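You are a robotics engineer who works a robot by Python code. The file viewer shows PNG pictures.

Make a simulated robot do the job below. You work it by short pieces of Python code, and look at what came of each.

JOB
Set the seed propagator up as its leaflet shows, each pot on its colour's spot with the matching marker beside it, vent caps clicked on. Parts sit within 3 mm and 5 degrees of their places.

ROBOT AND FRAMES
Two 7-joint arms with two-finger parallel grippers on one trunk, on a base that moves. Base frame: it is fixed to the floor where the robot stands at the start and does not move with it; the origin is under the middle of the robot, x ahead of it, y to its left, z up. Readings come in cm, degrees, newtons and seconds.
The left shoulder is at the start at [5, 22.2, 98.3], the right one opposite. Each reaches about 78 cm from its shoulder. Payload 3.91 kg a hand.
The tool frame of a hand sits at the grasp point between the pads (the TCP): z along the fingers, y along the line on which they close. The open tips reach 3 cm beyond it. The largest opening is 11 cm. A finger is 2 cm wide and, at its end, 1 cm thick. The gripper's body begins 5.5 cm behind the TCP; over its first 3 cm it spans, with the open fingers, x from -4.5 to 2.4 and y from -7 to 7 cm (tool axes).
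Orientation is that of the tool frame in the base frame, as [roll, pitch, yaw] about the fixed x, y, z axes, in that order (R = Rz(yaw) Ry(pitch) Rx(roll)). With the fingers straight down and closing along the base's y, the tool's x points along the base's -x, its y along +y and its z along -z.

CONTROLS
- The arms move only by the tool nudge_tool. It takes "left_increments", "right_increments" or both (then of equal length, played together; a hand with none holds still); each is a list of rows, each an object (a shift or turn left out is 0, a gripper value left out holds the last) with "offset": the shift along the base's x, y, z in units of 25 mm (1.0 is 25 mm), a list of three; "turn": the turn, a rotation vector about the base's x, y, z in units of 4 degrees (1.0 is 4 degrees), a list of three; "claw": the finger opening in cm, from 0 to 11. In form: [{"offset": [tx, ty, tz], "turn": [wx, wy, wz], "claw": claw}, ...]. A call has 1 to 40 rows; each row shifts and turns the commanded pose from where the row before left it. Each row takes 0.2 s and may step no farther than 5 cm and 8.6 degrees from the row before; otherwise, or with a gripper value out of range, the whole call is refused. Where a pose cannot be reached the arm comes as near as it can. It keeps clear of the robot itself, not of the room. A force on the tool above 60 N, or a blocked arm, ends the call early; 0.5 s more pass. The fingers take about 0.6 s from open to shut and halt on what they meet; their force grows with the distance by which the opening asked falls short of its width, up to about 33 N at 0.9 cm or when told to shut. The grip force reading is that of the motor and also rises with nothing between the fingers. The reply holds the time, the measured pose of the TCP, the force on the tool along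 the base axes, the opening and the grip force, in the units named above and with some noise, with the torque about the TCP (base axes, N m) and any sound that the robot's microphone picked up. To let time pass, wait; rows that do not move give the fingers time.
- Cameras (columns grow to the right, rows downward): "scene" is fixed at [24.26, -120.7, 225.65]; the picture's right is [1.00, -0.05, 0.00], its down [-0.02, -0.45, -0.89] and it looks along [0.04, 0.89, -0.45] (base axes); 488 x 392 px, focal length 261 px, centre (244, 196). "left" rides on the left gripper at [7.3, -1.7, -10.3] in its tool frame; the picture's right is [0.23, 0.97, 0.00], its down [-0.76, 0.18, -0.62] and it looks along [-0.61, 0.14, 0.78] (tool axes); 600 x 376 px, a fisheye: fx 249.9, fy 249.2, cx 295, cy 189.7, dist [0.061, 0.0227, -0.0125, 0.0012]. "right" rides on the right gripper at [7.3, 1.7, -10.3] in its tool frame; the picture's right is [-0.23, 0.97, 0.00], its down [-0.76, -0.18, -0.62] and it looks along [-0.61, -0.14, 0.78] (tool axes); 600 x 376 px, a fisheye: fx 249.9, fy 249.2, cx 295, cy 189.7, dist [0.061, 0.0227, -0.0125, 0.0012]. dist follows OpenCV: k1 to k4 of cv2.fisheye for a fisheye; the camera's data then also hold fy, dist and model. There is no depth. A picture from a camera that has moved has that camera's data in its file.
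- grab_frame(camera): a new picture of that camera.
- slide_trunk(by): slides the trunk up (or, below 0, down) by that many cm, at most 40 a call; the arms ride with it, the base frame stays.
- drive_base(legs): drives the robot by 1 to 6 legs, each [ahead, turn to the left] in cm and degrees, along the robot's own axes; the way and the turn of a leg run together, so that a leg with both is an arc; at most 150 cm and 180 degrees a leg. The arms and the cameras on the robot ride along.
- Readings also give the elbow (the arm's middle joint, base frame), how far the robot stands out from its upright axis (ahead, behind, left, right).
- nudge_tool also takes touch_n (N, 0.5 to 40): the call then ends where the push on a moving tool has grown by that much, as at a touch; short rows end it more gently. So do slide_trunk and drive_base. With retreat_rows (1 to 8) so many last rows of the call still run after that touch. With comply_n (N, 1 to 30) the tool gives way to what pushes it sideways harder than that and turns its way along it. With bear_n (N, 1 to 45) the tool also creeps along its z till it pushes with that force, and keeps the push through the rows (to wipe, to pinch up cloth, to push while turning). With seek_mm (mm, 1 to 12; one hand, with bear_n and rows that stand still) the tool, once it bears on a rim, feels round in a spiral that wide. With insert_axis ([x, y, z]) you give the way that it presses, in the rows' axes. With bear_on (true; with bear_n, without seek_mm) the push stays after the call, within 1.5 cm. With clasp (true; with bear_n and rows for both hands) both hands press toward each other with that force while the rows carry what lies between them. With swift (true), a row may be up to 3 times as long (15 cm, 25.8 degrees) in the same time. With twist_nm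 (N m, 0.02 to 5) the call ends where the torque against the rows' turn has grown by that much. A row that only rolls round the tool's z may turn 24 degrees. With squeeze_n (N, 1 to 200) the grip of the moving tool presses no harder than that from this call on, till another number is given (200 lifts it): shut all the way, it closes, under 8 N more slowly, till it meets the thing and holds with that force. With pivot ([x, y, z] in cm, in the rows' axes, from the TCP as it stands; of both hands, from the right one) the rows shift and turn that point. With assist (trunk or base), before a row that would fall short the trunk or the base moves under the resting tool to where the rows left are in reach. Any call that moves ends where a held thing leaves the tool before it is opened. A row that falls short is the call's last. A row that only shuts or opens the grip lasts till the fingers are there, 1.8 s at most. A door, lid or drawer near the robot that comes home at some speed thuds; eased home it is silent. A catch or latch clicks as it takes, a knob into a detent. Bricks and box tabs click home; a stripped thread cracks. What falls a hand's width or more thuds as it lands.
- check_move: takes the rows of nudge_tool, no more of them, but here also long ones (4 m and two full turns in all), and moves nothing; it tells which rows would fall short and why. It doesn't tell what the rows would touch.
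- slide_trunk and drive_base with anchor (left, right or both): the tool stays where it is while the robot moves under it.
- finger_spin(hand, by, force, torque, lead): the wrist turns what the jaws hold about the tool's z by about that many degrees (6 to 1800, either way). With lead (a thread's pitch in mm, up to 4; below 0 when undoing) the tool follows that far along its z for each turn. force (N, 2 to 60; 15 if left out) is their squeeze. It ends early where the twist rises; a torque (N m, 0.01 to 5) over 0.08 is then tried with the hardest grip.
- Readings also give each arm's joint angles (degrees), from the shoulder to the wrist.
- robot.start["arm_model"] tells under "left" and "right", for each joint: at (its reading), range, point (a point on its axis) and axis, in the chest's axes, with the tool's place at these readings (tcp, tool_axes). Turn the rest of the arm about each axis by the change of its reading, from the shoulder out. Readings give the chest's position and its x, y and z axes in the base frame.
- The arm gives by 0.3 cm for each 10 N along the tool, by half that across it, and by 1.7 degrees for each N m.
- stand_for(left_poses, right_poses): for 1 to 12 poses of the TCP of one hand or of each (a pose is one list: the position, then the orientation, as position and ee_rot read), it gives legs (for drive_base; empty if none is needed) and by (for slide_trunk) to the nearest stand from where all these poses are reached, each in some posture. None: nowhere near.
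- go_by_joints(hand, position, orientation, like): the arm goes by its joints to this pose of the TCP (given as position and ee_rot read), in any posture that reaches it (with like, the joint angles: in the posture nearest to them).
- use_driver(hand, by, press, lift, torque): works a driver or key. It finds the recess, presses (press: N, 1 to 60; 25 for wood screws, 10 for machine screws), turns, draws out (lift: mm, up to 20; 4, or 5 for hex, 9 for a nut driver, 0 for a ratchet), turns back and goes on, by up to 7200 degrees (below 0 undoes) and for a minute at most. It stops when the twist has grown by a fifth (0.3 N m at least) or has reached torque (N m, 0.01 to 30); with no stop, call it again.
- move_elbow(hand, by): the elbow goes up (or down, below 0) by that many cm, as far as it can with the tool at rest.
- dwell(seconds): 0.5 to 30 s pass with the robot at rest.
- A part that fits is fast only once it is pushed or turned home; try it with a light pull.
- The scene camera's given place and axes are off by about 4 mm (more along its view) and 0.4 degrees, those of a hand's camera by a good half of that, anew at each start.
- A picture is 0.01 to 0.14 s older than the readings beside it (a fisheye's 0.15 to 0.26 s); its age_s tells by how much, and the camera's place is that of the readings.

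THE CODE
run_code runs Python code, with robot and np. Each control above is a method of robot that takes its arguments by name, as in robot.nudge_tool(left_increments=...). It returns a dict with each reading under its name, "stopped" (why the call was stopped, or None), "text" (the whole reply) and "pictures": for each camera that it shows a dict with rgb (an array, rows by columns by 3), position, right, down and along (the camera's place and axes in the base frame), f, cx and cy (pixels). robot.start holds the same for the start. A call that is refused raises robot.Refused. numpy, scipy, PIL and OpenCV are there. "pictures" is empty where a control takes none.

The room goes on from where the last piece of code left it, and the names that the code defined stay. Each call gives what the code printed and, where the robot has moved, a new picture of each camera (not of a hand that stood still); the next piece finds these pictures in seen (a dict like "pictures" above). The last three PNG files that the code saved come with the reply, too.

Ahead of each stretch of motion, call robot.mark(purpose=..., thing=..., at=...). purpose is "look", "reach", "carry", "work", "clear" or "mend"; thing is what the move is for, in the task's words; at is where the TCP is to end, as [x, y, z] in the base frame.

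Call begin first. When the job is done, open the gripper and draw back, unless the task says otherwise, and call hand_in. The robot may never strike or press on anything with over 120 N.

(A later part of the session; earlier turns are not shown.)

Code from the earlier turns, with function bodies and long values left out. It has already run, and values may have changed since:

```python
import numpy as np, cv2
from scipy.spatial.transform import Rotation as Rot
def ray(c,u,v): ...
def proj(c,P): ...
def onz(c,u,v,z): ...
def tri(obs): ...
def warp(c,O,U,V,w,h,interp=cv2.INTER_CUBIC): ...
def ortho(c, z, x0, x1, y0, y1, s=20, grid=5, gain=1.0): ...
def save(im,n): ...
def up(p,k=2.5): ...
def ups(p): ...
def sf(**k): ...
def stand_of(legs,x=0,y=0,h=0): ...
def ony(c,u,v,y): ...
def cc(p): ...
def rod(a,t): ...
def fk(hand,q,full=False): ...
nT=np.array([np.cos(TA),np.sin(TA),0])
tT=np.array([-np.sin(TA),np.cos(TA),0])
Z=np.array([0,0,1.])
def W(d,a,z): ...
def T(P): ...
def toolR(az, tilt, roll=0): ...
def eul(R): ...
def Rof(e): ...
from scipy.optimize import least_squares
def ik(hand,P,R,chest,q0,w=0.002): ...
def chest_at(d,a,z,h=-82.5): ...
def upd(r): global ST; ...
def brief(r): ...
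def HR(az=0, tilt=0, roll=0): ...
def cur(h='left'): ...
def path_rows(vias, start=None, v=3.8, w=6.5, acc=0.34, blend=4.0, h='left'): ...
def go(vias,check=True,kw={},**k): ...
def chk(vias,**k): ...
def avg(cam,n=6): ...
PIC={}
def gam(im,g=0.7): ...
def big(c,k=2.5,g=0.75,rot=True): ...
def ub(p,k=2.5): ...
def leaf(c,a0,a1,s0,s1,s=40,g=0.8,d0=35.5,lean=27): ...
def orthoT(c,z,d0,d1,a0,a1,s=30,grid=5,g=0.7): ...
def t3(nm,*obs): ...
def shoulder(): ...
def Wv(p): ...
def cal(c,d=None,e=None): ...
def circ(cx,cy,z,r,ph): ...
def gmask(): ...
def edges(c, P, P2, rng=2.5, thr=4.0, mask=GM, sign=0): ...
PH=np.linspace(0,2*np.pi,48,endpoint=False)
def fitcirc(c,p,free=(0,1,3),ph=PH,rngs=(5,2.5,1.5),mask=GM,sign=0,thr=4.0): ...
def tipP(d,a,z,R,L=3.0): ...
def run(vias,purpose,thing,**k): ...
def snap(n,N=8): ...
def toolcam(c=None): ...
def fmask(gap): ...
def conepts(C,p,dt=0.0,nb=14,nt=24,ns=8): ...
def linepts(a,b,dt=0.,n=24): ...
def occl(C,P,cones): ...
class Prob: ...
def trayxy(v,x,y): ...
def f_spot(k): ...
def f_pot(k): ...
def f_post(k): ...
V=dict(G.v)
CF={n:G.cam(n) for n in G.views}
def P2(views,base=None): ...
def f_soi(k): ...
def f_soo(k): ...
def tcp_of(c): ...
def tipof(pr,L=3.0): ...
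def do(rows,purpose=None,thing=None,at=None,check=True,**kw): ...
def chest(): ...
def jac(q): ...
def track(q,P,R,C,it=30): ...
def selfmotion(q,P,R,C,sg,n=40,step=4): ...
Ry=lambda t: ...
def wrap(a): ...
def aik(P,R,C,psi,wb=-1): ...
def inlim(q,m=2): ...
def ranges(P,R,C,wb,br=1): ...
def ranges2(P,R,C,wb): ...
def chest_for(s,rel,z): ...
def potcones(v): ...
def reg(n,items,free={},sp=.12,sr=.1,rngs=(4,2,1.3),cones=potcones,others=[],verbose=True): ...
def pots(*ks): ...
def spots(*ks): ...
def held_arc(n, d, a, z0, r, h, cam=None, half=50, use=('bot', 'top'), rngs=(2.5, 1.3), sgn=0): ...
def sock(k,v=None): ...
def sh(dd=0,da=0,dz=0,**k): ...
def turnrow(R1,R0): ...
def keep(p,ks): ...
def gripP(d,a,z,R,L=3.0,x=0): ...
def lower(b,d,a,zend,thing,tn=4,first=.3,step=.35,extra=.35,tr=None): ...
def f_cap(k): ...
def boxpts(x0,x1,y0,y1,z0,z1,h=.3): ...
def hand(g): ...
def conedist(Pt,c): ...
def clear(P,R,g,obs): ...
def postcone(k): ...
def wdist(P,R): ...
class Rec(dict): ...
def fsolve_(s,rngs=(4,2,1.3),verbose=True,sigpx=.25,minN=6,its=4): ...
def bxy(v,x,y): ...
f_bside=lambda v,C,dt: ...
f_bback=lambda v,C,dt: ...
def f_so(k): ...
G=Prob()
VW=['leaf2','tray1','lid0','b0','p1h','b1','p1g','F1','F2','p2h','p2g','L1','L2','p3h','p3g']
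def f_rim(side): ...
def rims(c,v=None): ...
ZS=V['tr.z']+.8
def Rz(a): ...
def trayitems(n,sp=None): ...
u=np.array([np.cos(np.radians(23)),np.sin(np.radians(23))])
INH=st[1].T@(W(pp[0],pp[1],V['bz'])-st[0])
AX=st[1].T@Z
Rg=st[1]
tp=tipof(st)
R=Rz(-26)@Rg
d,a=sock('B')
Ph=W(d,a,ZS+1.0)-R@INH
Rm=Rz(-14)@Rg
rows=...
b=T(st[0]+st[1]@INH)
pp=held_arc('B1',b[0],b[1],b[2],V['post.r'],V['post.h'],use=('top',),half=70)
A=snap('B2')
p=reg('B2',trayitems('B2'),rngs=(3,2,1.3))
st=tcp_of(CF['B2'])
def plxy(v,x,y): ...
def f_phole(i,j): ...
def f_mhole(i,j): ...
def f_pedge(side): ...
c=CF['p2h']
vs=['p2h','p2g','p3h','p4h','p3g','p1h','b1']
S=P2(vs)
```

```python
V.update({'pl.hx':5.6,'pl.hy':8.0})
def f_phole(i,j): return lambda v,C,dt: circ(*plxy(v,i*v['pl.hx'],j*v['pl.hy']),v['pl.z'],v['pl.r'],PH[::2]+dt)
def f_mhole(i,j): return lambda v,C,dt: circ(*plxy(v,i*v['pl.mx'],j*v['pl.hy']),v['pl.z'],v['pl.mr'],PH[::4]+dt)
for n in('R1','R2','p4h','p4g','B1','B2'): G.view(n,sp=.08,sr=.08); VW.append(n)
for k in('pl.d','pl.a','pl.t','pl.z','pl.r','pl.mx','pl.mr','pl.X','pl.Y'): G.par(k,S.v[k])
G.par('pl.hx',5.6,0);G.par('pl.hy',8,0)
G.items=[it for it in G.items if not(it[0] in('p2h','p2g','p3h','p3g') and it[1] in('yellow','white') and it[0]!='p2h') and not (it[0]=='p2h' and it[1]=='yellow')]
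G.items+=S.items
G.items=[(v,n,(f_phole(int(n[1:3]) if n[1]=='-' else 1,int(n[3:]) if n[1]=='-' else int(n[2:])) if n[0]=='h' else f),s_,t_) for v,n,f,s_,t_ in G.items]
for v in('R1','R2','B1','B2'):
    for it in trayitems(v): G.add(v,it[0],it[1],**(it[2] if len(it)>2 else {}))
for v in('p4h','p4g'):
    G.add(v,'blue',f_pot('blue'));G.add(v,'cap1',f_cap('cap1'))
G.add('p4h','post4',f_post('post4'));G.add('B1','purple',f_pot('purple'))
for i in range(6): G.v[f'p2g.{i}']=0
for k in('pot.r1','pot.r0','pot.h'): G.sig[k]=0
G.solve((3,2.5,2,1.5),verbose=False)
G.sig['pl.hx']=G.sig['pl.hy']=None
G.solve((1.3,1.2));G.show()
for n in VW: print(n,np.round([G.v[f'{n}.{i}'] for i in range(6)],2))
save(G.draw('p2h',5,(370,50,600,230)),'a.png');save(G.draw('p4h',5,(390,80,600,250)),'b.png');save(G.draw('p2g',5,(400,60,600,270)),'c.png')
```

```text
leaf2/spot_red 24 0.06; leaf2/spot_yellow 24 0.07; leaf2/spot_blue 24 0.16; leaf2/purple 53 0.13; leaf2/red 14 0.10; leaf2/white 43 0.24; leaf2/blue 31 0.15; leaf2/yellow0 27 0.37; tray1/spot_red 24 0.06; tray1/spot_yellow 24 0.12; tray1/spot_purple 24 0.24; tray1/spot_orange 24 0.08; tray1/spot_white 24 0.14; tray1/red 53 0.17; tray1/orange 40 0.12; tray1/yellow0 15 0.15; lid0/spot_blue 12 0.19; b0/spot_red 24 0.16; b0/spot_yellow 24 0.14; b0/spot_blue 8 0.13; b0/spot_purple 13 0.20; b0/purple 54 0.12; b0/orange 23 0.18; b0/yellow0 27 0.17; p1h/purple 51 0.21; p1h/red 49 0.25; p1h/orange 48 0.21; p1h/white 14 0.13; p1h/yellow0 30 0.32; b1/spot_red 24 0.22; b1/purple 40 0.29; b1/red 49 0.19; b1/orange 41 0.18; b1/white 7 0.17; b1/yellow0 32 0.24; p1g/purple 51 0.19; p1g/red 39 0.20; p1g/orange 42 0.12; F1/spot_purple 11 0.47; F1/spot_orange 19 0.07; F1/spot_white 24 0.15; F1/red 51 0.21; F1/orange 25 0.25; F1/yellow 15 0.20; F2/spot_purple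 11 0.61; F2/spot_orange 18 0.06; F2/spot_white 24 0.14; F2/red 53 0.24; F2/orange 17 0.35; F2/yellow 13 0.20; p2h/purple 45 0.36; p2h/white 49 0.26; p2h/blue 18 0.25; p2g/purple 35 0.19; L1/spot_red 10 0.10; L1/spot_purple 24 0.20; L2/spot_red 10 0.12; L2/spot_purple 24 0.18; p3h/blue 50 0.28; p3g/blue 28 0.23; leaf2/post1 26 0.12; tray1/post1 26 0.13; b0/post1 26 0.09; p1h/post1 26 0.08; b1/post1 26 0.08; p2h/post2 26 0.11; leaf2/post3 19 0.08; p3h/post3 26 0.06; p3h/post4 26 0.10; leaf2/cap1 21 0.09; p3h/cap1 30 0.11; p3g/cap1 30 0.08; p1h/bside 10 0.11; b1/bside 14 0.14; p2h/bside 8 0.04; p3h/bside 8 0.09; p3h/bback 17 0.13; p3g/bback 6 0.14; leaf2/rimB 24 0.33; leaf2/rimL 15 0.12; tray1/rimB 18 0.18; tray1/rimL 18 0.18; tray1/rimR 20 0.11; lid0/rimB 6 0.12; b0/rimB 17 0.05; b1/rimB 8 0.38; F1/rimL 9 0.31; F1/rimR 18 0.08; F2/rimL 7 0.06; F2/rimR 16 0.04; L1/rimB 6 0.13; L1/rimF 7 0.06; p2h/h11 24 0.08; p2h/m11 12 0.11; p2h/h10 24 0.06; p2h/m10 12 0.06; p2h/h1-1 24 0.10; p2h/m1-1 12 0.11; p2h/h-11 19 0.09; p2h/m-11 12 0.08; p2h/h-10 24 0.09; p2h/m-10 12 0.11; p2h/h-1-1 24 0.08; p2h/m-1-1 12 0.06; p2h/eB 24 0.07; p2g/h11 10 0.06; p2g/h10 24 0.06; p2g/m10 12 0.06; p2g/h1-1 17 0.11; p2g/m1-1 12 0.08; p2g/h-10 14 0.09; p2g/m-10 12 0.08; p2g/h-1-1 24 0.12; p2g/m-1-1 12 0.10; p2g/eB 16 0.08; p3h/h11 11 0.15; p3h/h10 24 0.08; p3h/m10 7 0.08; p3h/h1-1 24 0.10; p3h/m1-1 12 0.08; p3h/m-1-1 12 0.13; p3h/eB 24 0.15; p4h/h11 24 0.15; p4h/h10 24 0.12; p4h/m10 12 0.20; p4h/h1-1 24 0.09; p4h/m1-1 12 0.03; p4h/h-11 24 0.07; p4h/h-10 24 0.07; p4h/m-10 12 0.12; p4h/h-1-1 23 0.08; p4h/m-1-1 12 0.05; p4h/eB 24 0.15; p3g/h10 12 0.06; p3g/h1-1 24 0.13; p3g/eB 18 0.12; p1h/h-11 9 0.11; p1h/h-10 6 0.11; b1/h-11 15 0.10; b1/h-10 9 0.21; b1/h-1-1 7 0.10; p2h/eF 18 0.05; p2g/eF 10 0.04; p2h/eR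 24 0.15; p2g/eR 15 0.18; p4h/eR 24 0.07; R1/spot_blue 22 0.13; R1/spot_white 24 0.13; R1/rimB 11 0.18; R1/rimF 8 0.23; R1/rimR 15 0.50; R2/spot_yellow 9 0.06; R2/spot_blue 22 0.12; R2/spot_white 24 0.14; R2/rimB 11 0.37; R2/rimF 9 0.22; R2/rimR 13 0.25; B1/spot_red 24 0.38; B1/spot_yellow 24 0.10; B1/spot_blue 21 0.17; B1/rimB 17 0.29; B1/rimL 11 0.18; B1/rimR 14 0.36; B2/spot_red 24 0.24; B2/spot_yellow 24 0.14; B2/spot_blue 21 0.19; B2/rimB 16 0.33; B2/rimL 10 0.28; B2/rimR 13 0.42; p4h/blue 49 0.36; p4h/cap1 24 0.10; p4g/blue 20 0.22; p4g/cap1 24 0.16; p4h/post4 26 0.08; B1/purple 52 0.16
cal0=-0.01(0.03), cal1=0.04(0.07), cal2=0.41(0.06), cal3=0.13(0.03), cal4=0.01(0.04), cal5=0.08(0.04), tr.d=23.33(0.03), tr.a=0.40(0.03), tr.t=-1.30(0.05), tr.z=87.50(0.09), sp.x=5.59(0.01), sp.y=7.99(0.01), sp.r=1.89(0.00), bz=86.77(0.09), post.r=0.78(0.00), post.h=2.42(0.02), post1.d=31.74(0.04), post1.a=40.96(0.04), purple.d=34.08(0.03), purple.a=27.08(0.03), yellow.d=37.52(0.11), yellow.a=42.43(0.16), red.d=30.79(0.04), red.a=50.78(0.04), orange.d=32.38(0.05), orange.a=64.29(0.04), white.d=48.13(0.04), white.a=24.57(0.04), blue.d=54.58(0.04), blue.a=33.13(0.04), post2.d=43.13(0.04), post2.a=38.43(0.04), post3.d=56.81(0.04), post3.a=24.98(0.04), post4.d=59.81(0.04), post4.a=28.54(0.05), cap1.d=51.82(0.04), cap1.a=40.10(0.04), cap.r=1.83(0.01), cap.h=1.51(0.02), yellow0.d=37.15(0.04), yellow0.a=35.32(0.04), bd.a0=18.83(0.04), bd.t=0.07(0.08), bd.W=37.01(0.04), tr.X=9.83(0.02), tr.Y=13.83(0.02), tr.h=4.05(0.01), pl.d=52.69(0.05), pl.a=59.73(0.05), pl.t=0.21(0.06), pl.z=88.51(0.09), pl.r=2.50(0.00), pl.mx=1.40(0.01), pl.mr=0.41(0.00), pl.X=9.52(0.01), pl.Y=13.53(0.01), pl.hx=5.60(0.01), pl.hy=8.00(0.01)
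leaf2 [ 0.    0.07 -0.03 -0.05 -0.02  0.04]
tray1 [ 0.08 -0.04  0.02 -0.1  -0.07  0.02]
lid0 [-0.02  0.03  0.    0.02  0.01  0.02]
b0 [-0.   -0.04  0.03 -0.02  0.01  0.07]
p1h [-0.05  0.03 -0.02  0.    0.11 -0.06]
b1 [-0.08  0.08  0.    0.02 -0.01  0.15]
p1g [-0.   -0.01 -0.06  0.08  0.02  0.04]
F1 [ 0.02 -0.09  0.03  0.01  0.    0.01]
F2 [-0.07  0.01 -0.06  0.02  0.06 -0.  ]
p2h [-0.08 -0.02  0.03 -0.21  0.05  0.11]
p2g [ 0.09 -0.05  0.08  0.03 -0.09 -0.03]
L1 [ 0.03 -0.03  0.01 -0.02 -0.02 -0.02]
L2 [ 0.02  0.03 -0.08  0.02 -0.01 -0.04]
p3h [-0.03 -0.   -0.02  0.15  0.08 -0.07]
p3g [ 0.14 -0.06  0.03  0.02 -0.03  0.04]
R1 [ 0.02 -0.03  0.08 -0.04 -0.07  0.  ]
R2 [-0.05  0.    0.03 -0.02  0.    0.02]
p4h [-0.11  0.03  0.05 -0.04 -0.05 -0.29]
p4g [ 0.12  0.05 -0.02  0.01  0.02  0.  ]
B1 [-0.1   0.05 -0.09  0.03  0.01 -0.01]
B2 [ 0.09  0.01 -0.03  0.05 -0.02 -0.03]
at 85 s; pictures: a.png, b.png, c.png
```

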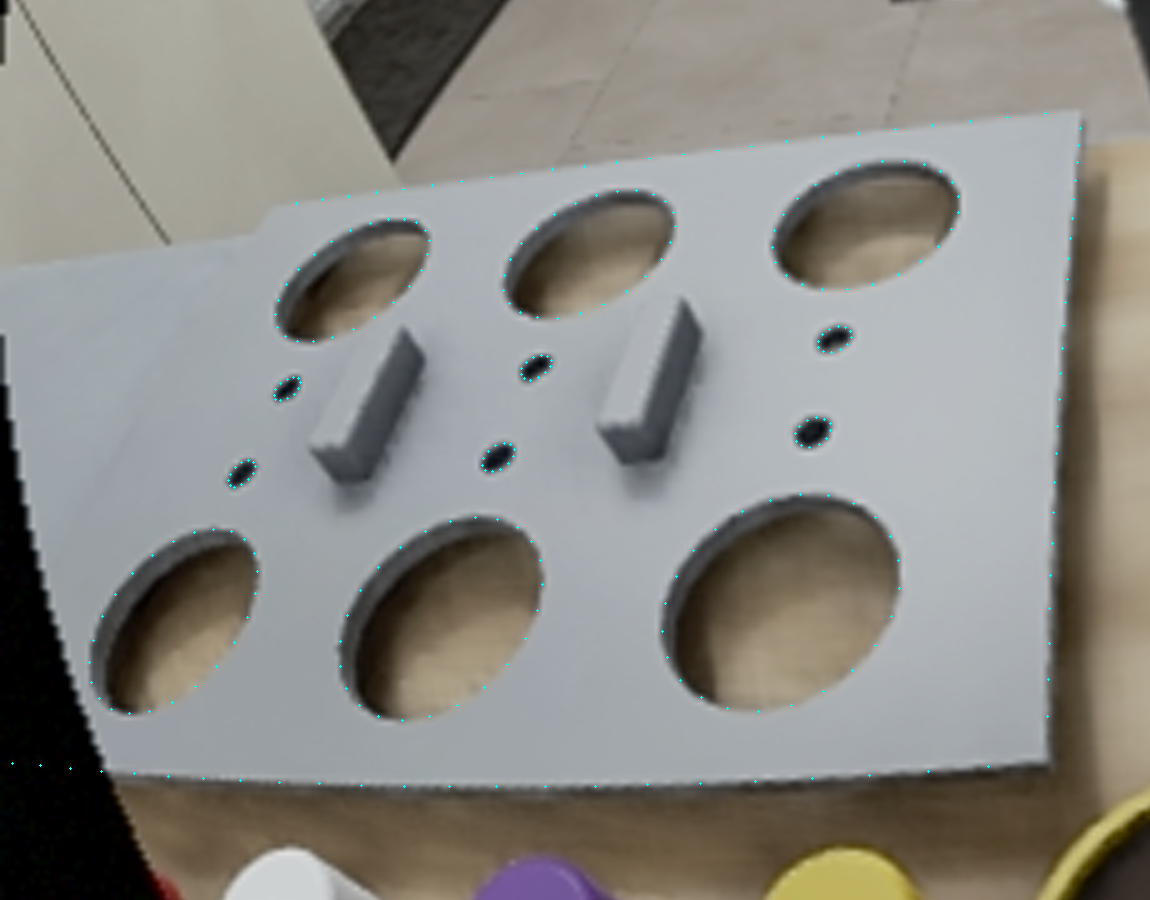

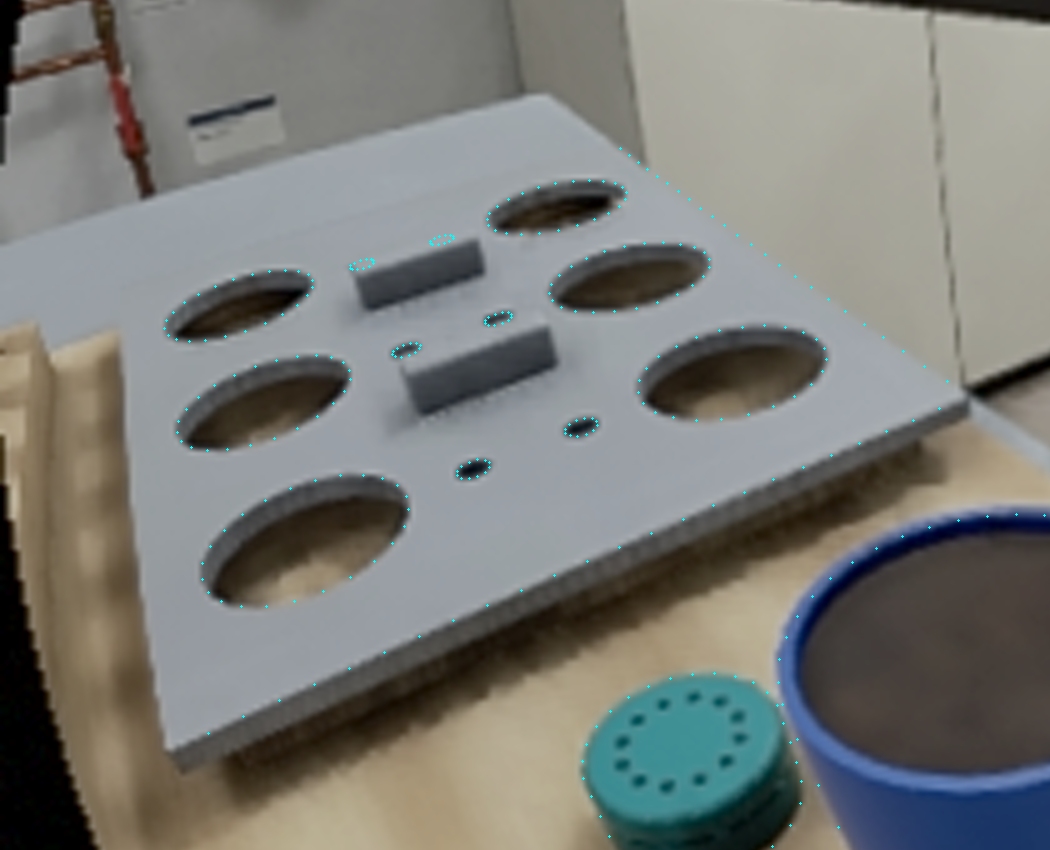

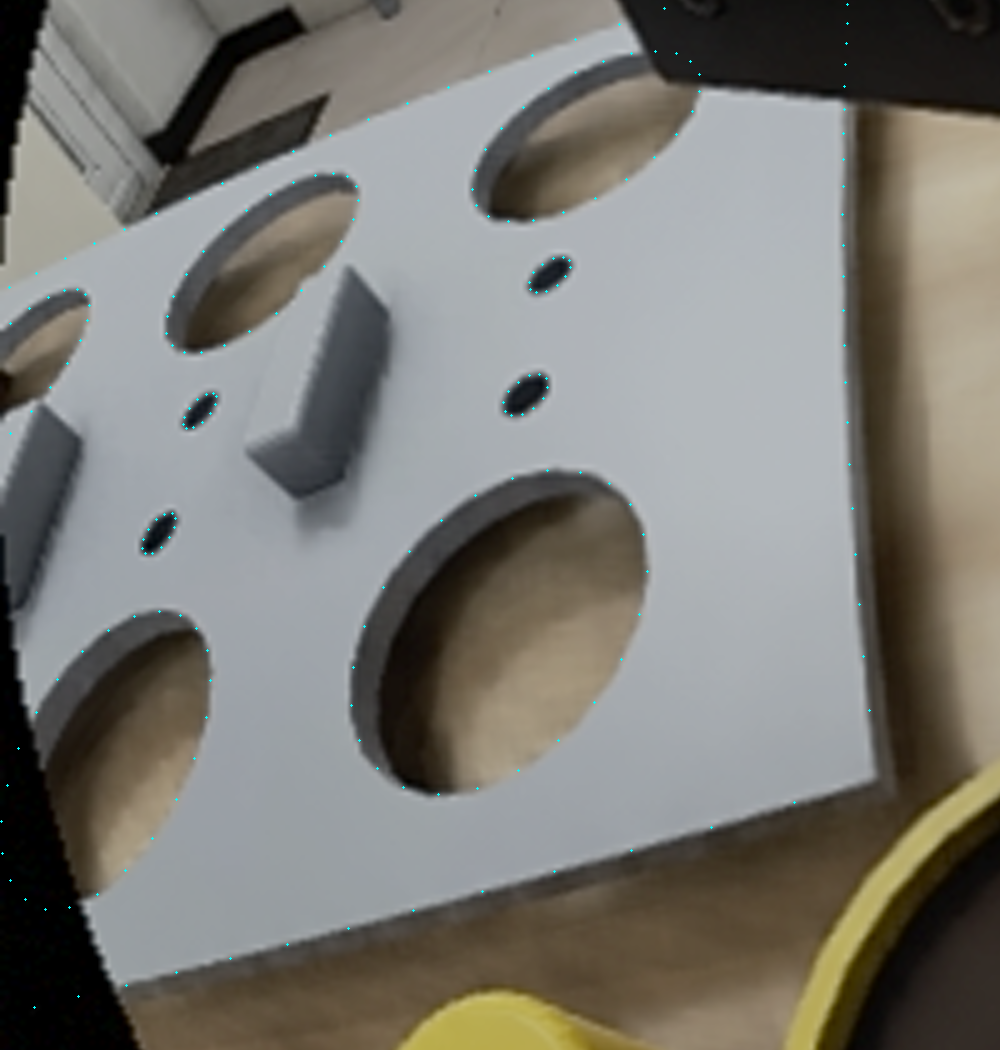

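```python
CAL=np.array([G.v['cal%d'%i] for i in range(6)]); V.update({k:x for k,x in G.v.items() if k.split('.')[0] not in PIC}); CF.update({n:G.cam(n) for n in G.views}); ZS=V['tr.z']+.8
def crop(p,k,box): return (box[2]-1-((p[0]+.5)/k-.5),box[3]-1-((p[1]+.5)/k-.5))
def toplate(P):
    p=T(P);t=np.radians(V['pl.t']);x,y=p[0]-V['pl.d'],p[1]-V['pl.a']; return np.array([x*np.cos(t)+y*np.sin(t),-x*np.sin(t)+y*np.cos(t),p[2]-V['pl.z']])
bg=(400,60,600,270);bh=(370,50,600,230);b4=(390,80,600,250)
for q in((300,498),(345,482),(390,320)): print('base',np.round(toplate(onz(CF['p2g'],*crop(q,5,bg),V['pl.z'])),2))
for q in((622,463),(658,460),(703,335),(337,483),(365,480),(426,357)): print('base',np.round(toplate(onz(CF['p2h'],*crop(q,5,bh),V['pl.z'])),2))
P,e=tri([(CF['p2g'],*crop((349,266),5,bg)),(CF['p2h'],*crop((682,297),5,bh)),(CF['p4h'],*crop((549,323),5,b4))]);print(np.round(toplate(P),2),e)
P,e=tri([(CF['p2g'],*crop((246,451),5,bg)),(CF['p2h'],*crop((598,428),5,bh)),(CF['p4h'],*crop((399,360),5,b4))]);print(np.round(toplate(P),2),e)
for q in((179,771),(969,416)):
    o,dd=ray(CF['p4h'],*crop(q,5,b4)); s=(V['pl.a']-13.53-T(o)[1])/(dd@tT); print('edge bottom',np.round(toplate(o+s*dd),2))
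def trayortho(n,z,x0,x1,y0,y1,s=60,g=.45):
    t=np.radians(V['tr.t']); ex=np.cos(t)*nT+np.sin(t)*tT; ey=-np.sin(t)*nT+np.cos(t)*tT
    im=gam(warp(CF[n],W(*trayxy(V,x1,y1),z),-ey/s,-ex/s,int((y1-y0)*s),int((x1-x0)*s)),g).copy()
    for x in np.arange(np.ceil(x0*2)/2,x1,.5):
        r=int(round((x1-x)*s)); cv2.line(im,(0,r),(14,r),(255,255,0),1); cv2.putText(im,'%g'%x,(16,r+4),0,0.4,(255,255,0),1)
    for y in np.arange(np.ceil(y0*2)/2,y1,.5):
        r=int(round((y1-y)*s)); cv2.line(im,(r,0),(r,14),(255,255,0),1); cv2.putText(im,'%g'%y,(r-12,26),0,0.35,(255,255,0),1)
    return im
zt=V['tr.z']+V['tr.h']
save(np.hstack([trayortho('L1',zt,-11,-6,10,15,110),trayortho('F1',zt,-11,-6,-15,-10,110)]),'a.png')
save(np.hstack([trayortho('R2',zt,-11,-6,-15,-10,110),trayortho('R2',V['tr.z'],-11,-6,-15,-10,110)]),'b.png')
save(np.hstack([trayortho('tray1',zt,-11,-6,10,15,110),trayortho('tray1',V['tr.z'],-11,-6,10,15,110)]),'c.png')
```

```text
base [-1.88 -3.54  0.  ]
base [-1.9  -4.52  0.  ]
base [ 1.79 -4.52  0.  ]
base [-1.85 -3.46  0.  ]
base [-1.84 -4.37  0.  ]
base [ 1.97 -4.48  0.  ]
base [-1.88  4.56  0.  ]
base [-1.84  3.71  0.  ]
base [2.11 3.65 0.  ]
[ 1.98 -4.44  1.26] [0.03227482347045852, 0.003161430676205734, 0.035382182616399624]
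[-1.93 -3.52  1.29] [0.015490864344528782, 0.007940807929709946, 0.00956400109556514]
edge bottom [ -9.51 -13.5   -0.51]
edge bottom [  9.42 -13.56  -0.53]
at 85 s; pictures: a.png, b.png, c.png
```

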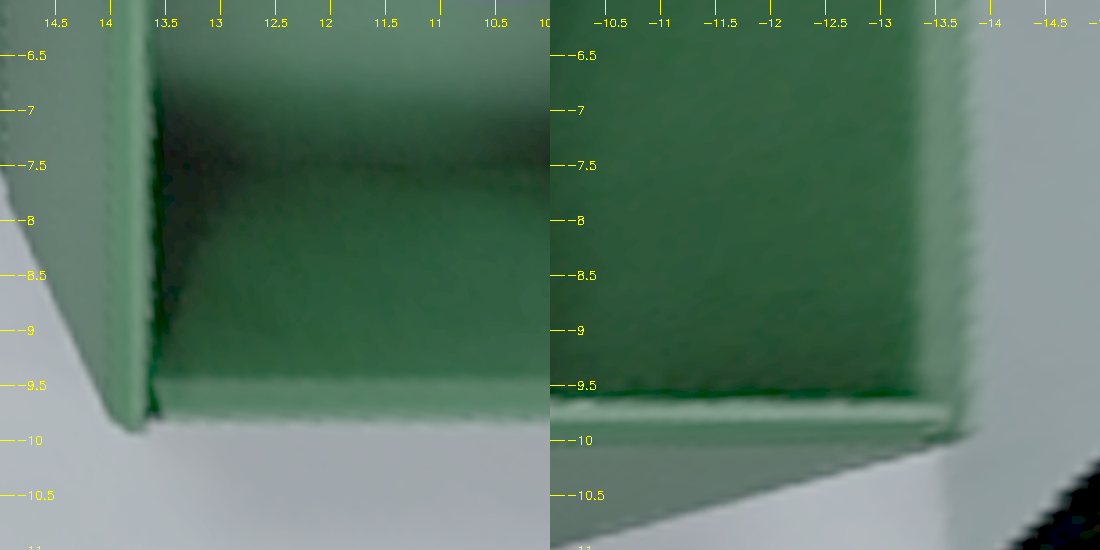

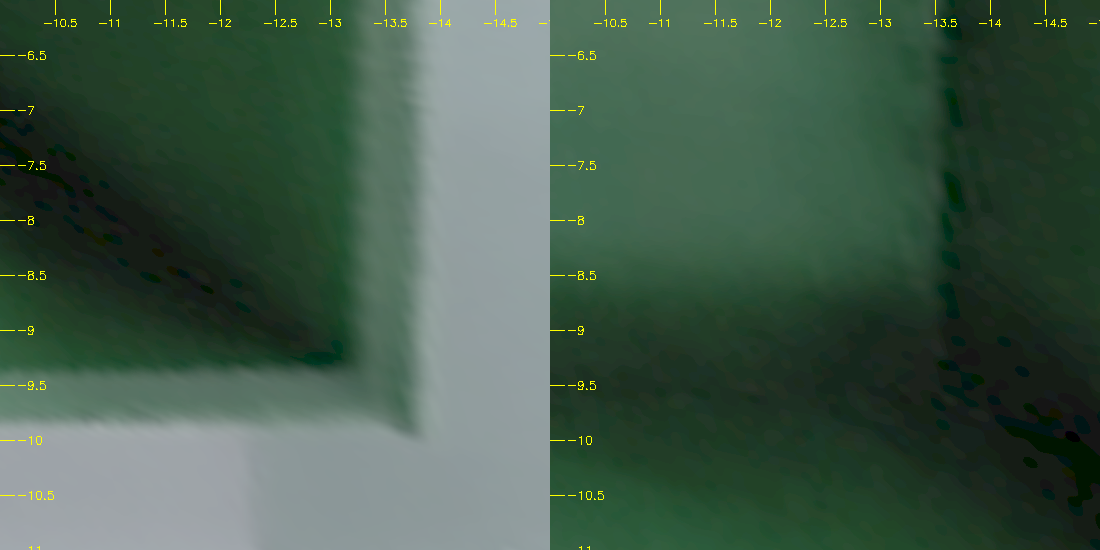

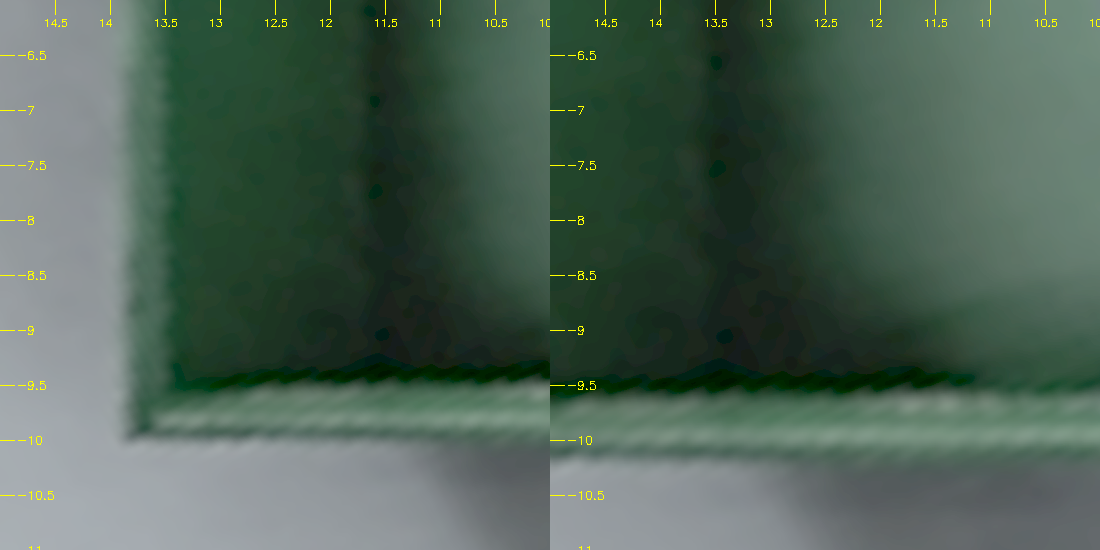

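```python
st=tcp_of(CF['B2']); tp=tipof(st)
R=HR(0.2,18); Ph=tipP(V['pl.d']-.5,V['pl.a'],95.5,R); print(wdist(Ph,R))
Rm=HR(0,22)
rows=path_rows([(tipP(tp[0]-.8,tp[1],96,st[1]),st[1]),(tipP(34,16,99,Rm),Rm,2.8),(tipP(50,55,98.5,R),R,11),(Ph,R)],start=st,blend=3.5)
if 'every row' in robot.check_move(left_increments=rows)['text']:
    r=do([{'claw':2.8}],'clear','post',st[0])
r=do(rows,'reach','plate',Ph)
def plitems(ms=True,ed='BF'):
    o=[(f'h{i}{j}',f_phole(i,j),dict(thr=6)) for i in(1,-1) for j in(1,0,-1)]
    if ms: o+=[(f'm{i}{j}',f_mhole(i,j),dict(thr=6)) for i in(1,-1) for j in(1,0,-1)]
    return o+[('e'+s,f_pedge(s)) for s in ed]
A=snap('plh'); p=reg('plh',plitems(ed='BR')+pots('blue')+[('cap1',f_cap('cap1'))],sr=.12,rngs=(3,2,1.3)); save(p.draw('plh'),'a.png')
```

```text
55.7
t 85.7 stop None | T [28.93 -3.72 91.64] rot [-179.7, 27.1, -175.3] F [0.7, 0.7, -0.4] gap 2.77 0.0 | q [77.8, 40.9, -73.5, 76.2, 51.8, -96.2, 90.0] elb [ 21.  25. 106.]
t 90.5 stop None | T [51.29 59.72 98.33] rot [-180.0, 17.6, -172.4] F [0.0, -0.3, -0.5] gap 10.95 0.1 | q [79.3, 106.9, -70.2, 43.5, 85.5, -81.2, -0.9] elb [ 17.  57. 112.]
plh/h11 18 0.14; plh/h10 24 0.15; plh/h1-1 16 0.12; plh/h-11 24 0.21; plh/h-10 18 0.19; plh/h-1-1 13 0.35; plh/m11 12 0.15; plh/m10 12 0.27; plh/m1-1 12 0.18; plh/m-11 12 0.15; plh/m-10 12 0.21; plh/m-1-1 12 0.28; plh/eB 17 0.11; plh/eR 16 0.06; plh/blue 32 0.21; plh/cap1 29 0.64
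view adj [-0.2  -0.3   0.33 -0.06 -0.03  0.03]
at 91 s; pictures: scene, left, a.png
```

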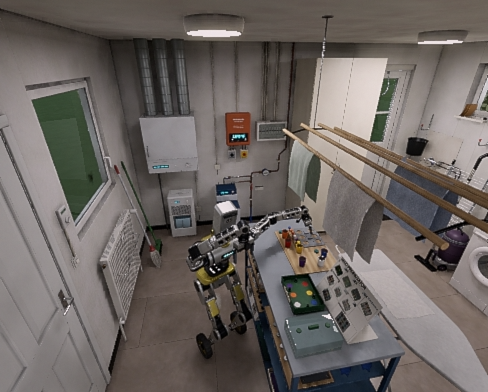

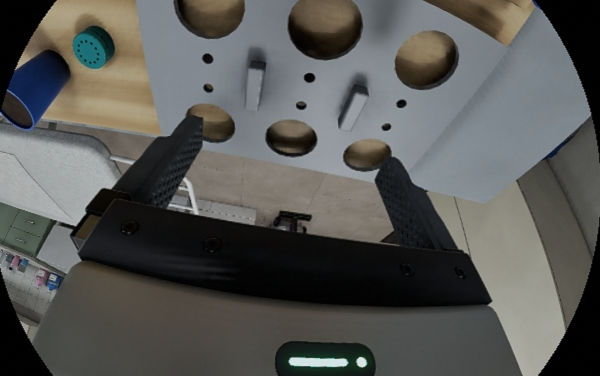

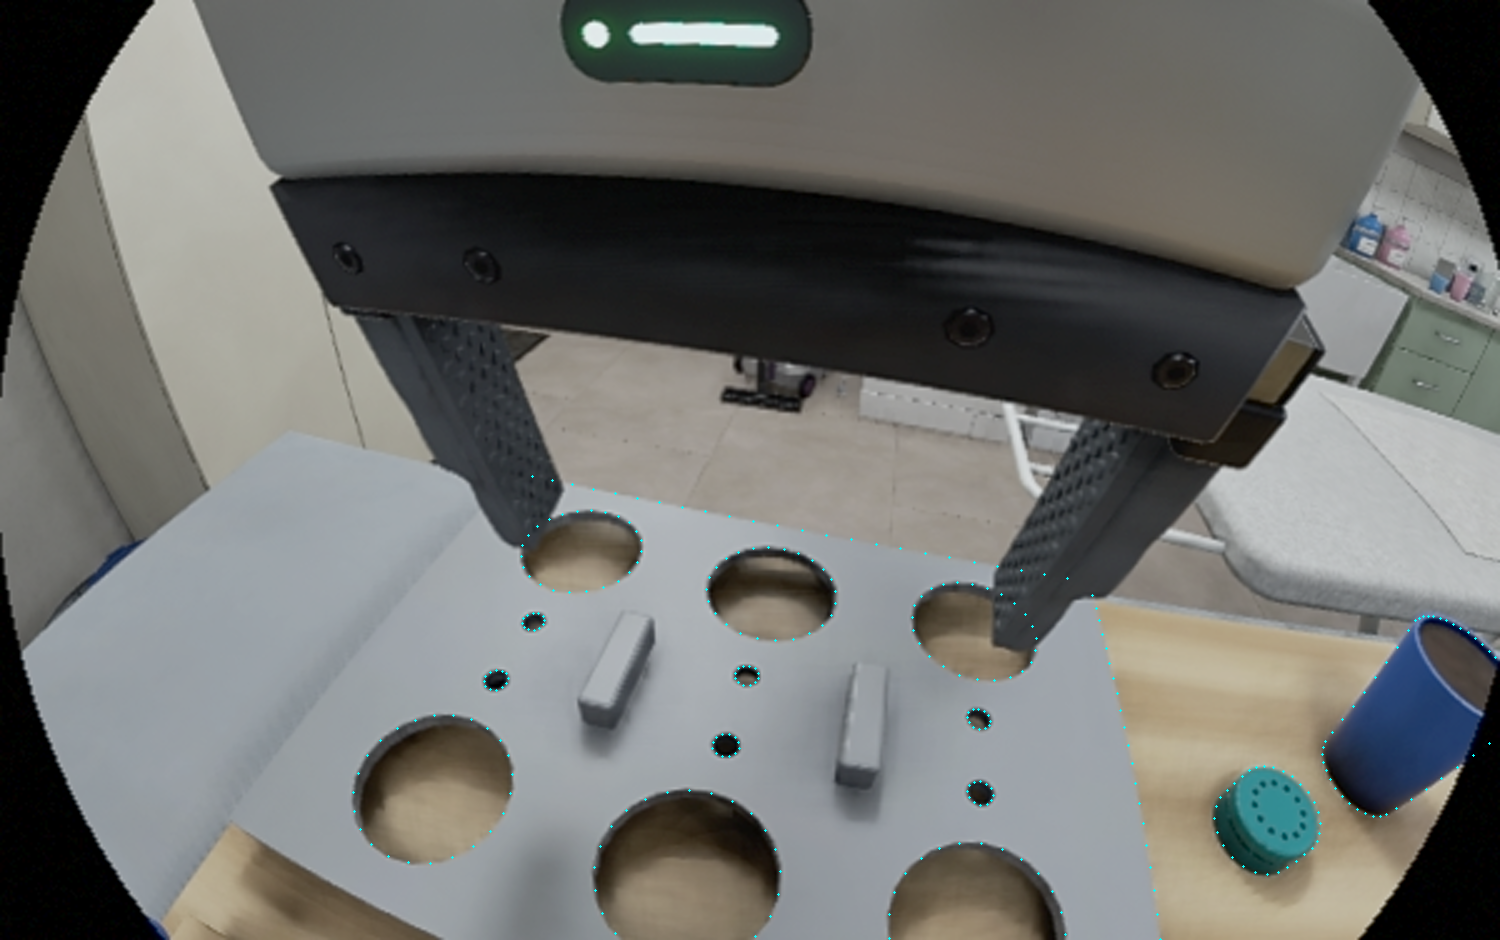

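```python
g=robot.grab_frame(camera='left'); print(g['text'],g['taken'],g['pictures']['left']['age_s'],g['pictures']['left']['position'],PIC['plh']['position'],PIC['plh']['age_s'],seen['left']['age_s'],seen['left']['position'])
A=snap('plh2'); print(np.abs(A['rgb'].astype(float)-PIC['plh']['rgb']).mean(),np.abs(seen['left']['rgb'].astype(float)-PIC['plh']['rgb']).mean())
p=reg('plh2',plitems(ed='BR'),sr=.15,sp=.15,rngs=(3,2,1.3))
print(tipof(tcp_of(CF['plh2'])),eul(tcp_of(CF['plh2'])[1]),tipof(cur()),tipof(tcp_of(cal(A))),tipof((Ph,R)))
```

```text
taken  0.211 [ 78.38  62.78 105.81] [ 78.38  62.78 105.81] 0.211 0.211 [ 78.38  62.78 105.81]
1.1679432624113475 1.0399940898345155
plh2/h11 18 0.15; plh2/h10 24 0.14; plh2/h1-1 16 0.08; plh2/h-11 24 0.17; plh2/h-10 18 0.19; plh2/h-1-1 13 0.40; plh2/m11 12 0.14; plh2/m10 12 0.27; plh2/m1-1 12 0.17; plh2/m-11 12 0.15; plh2/m-10 12 0.21; plh2/m-1-1 12 0.29; plh2/eB 17 0.14; plh2/eR 16 0.08
view adj [-0.2  -0.29  0.32 -0.08 -0.05  0.04]

[52.04171328 59.32471598 95.70780862] [-179.83454318339426, 17.687287633689547, -172.38238472807552] [52.20040009 59.71734173 95.470428  ] [52.27675518 59.59831085 95.3782483 ] [52.18509735 59.72640643 95.5       ]
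at 91 s; pictures: none, as the robot has not moved
```

```python
c0=tcp_of(cal(A)); st=((c0[0]+cur()[0]+Ph)/3,Rot.from_matrix([c0[1],cur()[1]]).mean().as_matrix())
R=HR(V['pl.t'],18); Pg=gripP(V['pl.d'],V['pl.a'],V['pl.z']+.5,R,x=.05)
rows=path_rows([(Pg+2.5*Z,R),(Pg,R)],start=st,v=2.2,w=5)+[{},{'claw':0.0}]
r=do(rows,'reach','plate',Pg,squeeze_n=26)
A=snap('plg'); 
p=reg('plg',plitems(ed='BR'),sr=.15,sp=.2,rngs=(4,3,2,1.3)); save(p.draw('plg'),'a.png')
st=tcp_of(CF['plg']); print(tipof(st),eul(st[1]),eul(R))
```

```text
t 93.3 stop None | T [51.83 59.79 92.01] rot [-179.9, 18.3, -172.4] F [0.7, 1.2, 0.3] gap 9.17 26.3 | q [85.3, 107.0, -90.0, 43.8, 94.5, -69.6, -0.9] elb [ 17.  57. 111.]
plg/h11 10 0.12; plg/h10 24 0.08; plg/h-11 24 0.22; plg/h-10 24 0.34; plg/h-1-1 17 0.53; plg/m10 11 0.20; plg/m-11 12 0.29; plg/m-10 12 0.29; plg/m-1-1 12 0.33; plg/eB 15 0.17; plg/eR 19 0.08
view adj [ 0.02 -0.16 -0.01 -0.09 -0.05 -0.05]

[52.73575724 59.75835838 88.95939448] [-179.820585477224, 18.347038901807068, -172.28568577551675] [-180.0, 18.0, -172.29431797893153]
at 93 s; pictures: scene, left, a.png
```

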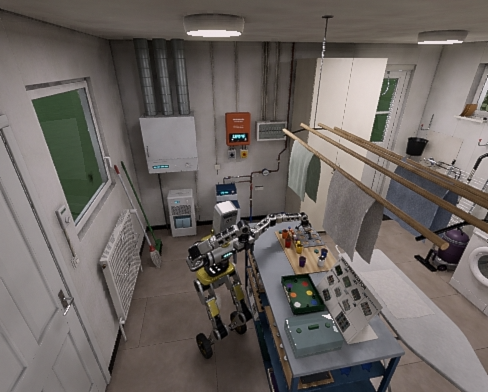

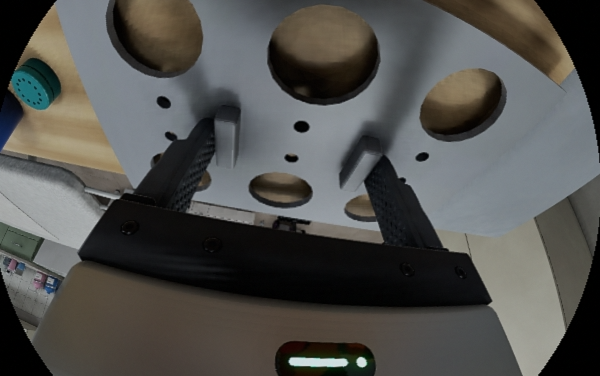

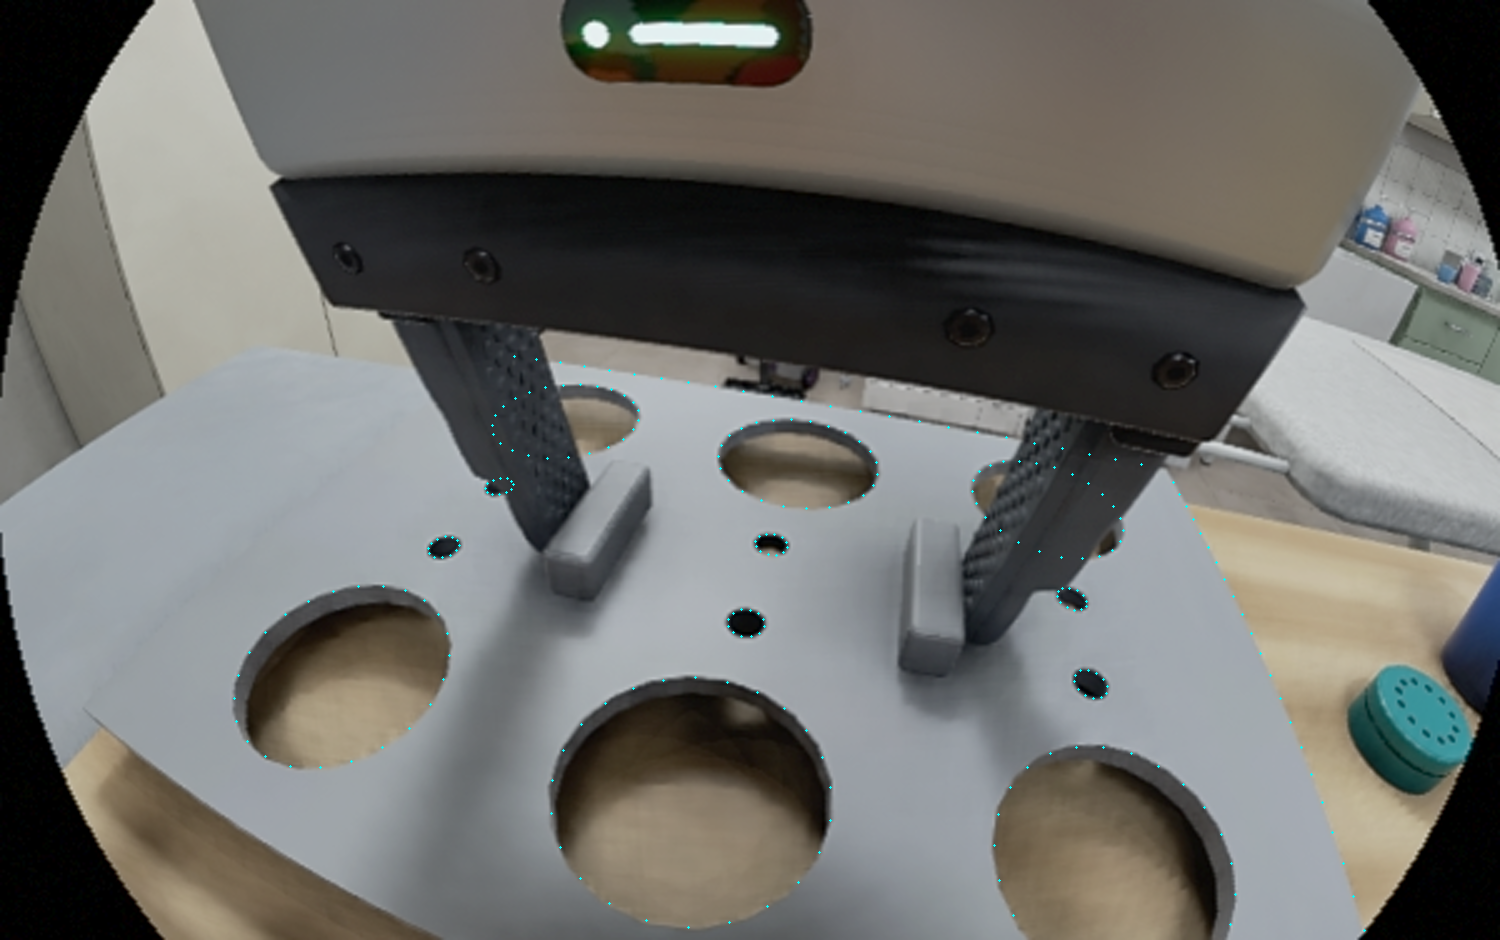

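```python
def PLR(t): return Rz(7.5+t)
Pp=W(V['pl.d'],V['pl.a'],V['pl.z']); PIN=(st[1].T@(Pp-st[0]),st[1].T@PLR(V['pl.t'])); print(PIN[0])
Rg=st[1]; P1=st[0]+8.5*Z-.4*nT
rows=path_rows([(st[0]+3*Z,Rg),(P1,Rg)],start=st,v=2.4)+[{}]
r=do(rows,'carry','plate',P1)
# plate fit in the tool frame
def platefit(n,PIN,rngs=(4,2,1.3),ed='BR',sp=1.,sr=3.):
    c=cal(toolcam(PIC[n])); c['_f']=PIC[n]['rgb'].astype(np.float32); m=fmask(PIC[n]['gap'])
    def model(dt):
        o=[]
        for i in(1,-1):
            for j in(1,0,-1):
                ph=PH[::2]+dt; o.append(np.stack([i*5.6+V['pl.r']*np.cos(ph),j*8+V['pl.r']*np.sin(ph),0*ph],1))
                ph=PH[::4]+dt; o.append(np.stack([i*1.4+V['pl.mr']*np.cos(ph),j*8+V['pl.mr']*np.sin(ph),0*ph],1))
        u=np.linspace(-.95,.95,24)+dt*.1;X,Y=V['pl.X'],V['pl.Y']
        for s in ed: o.append({'B':np.stack([X+0*u,Y*u,0*u],1),'R':np.stack([X*u,-Y+0*u,0*u],1),'L':np.stack([X*u,Y+0*u,0*u],1)}[s])
        return np.vstack(o)
    M0,M1=model(0),model(.01); x=np.zeros(6)
    tf=lambda x,M:(M@Rot.from_rotvec(np.radians(x[3:])).as_matrix().T+x[:3])@PIN[1].T+PIN[0]
    for rg in rngs:
        e,nn,ok=edges(c,tf(x,M0),tf(x,M1),rg,mask=m,thr=5)
        s=least_squares(lambda x:np.r_[((proj(c,tf(x,M0))-e)*nn).sum(1)[ok]],x,loss='cauchy',f_scale=max(.25,rg/6)); x=s.x
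    print('plate in hand: change',np.round(x,2),ok.sum(),round(float(np.median(np.abs(s.fun))),2))
    return (PIN[0]+PIN[1]@x[:3],PIN[1]@Rot.from_rotvec(np.radians(x[3:])).as_matrix())
A=snap('pl1'); PIN=platefit('pl1',PIN); save(big(A),'a.png')
```

```text
[ 0.19101658 -0.03046358  3.41477133]
t 94.9 stop None | T [ 51.33  59.8  100.34] rot [179.6, 18.2, -172.5] F [0.9, -0.9, -1.2] gap 9.17 26.1 | q [76.5, 106.9, -64.1, 43.4, 83.1, -83.4, -1.0] elb [ 17.  57. 113.]
plate in hand: change [ 0.   -0.    0.01  0.01  0.05 -0.  ] 180 0.23
at 95 s; pictures: scene, left, a.png
```

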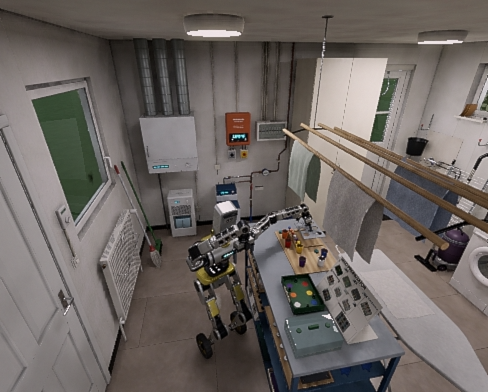

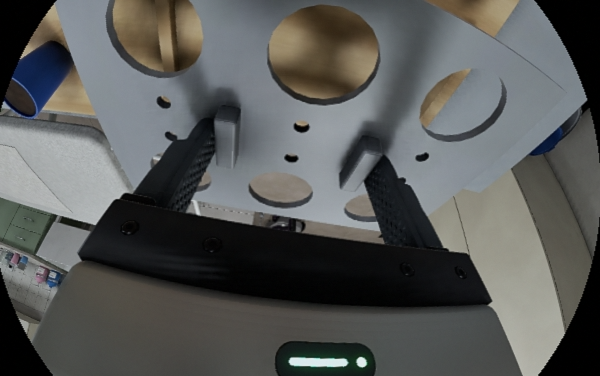

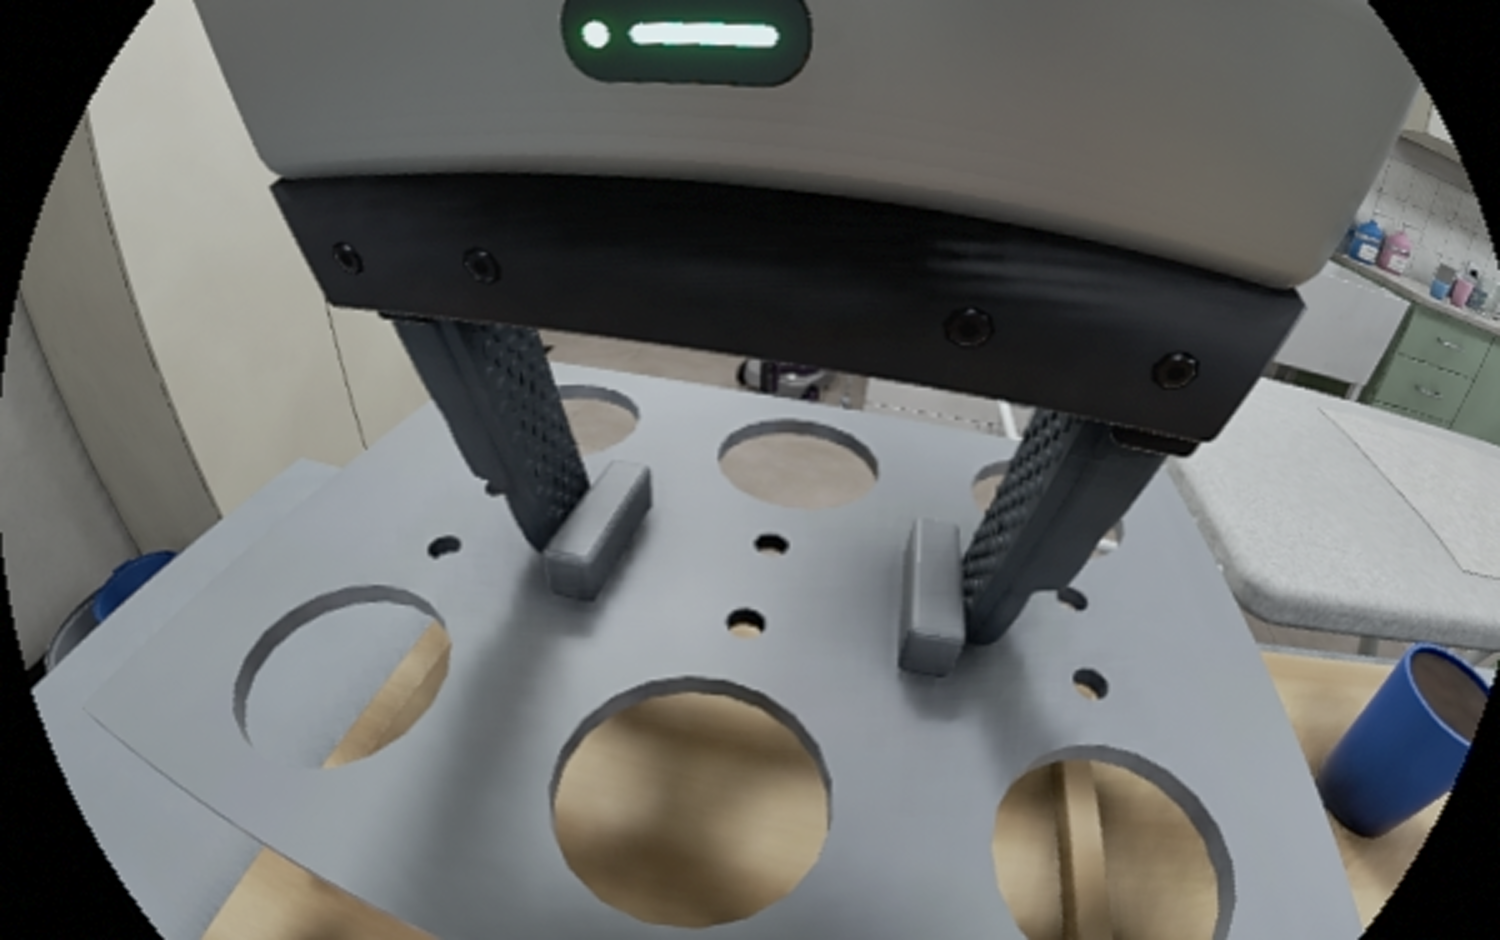

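```python
def est(A):
    c0=tcp_of(cal(A)); return ((c0[0]+cur()[0])/2,Rot.from_matrix([c0[1],cur()[1]]).mean().as_matrix())
def plate_pose(d,a,z,t):
    R=PLR(t)@PIN[1].T; return W(d,a,z)-R@PIN[0],R
st=est(A); zr=V['tr.z']+V['tr.h']; tt=V['tr.t']
Ph,R=plate_pose(V['tr.d'],V['tr.a'],zr+.8+.5,tt)
rows=path_rows([plate_pose(28,30,97.2,tt),plate_pose(V['tr.d'],V['tr.a']+1,96.6,tt),(Ph,R)],start=st,v=3.4,blend=3,acc=.25)+[{},{}]
r=do(rows,'carry','plate',Ph)
A=snap('pl2'); PIN=platefit('pl2',PIN); PIC['R2x']=avg('right',8)
save(big(A,2.5,.55),'a.png'); save(cv2.resize(gam(PIC['R2x']['rgb'][20:190,420:590]),None,fx=6,fy=6,interpolation=cv2.INTER_CUBIC),'b.png')
st=est(A); print(T(st[0]+st[1]@PIN[0]),Rot.from_matrix(PLR(tt).T@st[1]@PIN[1]).as_rotvec(degrees=True))
```

```text
t 100.4 stop None | T [22.48  0.49 96.09] rot [-179.5, 18.2, -173.9] F [-0.2, 0.9, -1.3] gap 9.17 26.6 | q [89.9, 48.3, -82.8, 92.7, 72.3, -101.0, 102.5] elb [ 22.  29. 111.]
plate in hand: change [-0.01  0.    0.   -0.01 -0.01 -0.03] 181 0.2
[23.29401516  0.43871563 92.81277556] [-0.34727738  0.24436842 -0.17845951]
at 100 s; pictures: scene, left, a.png, b.png
```

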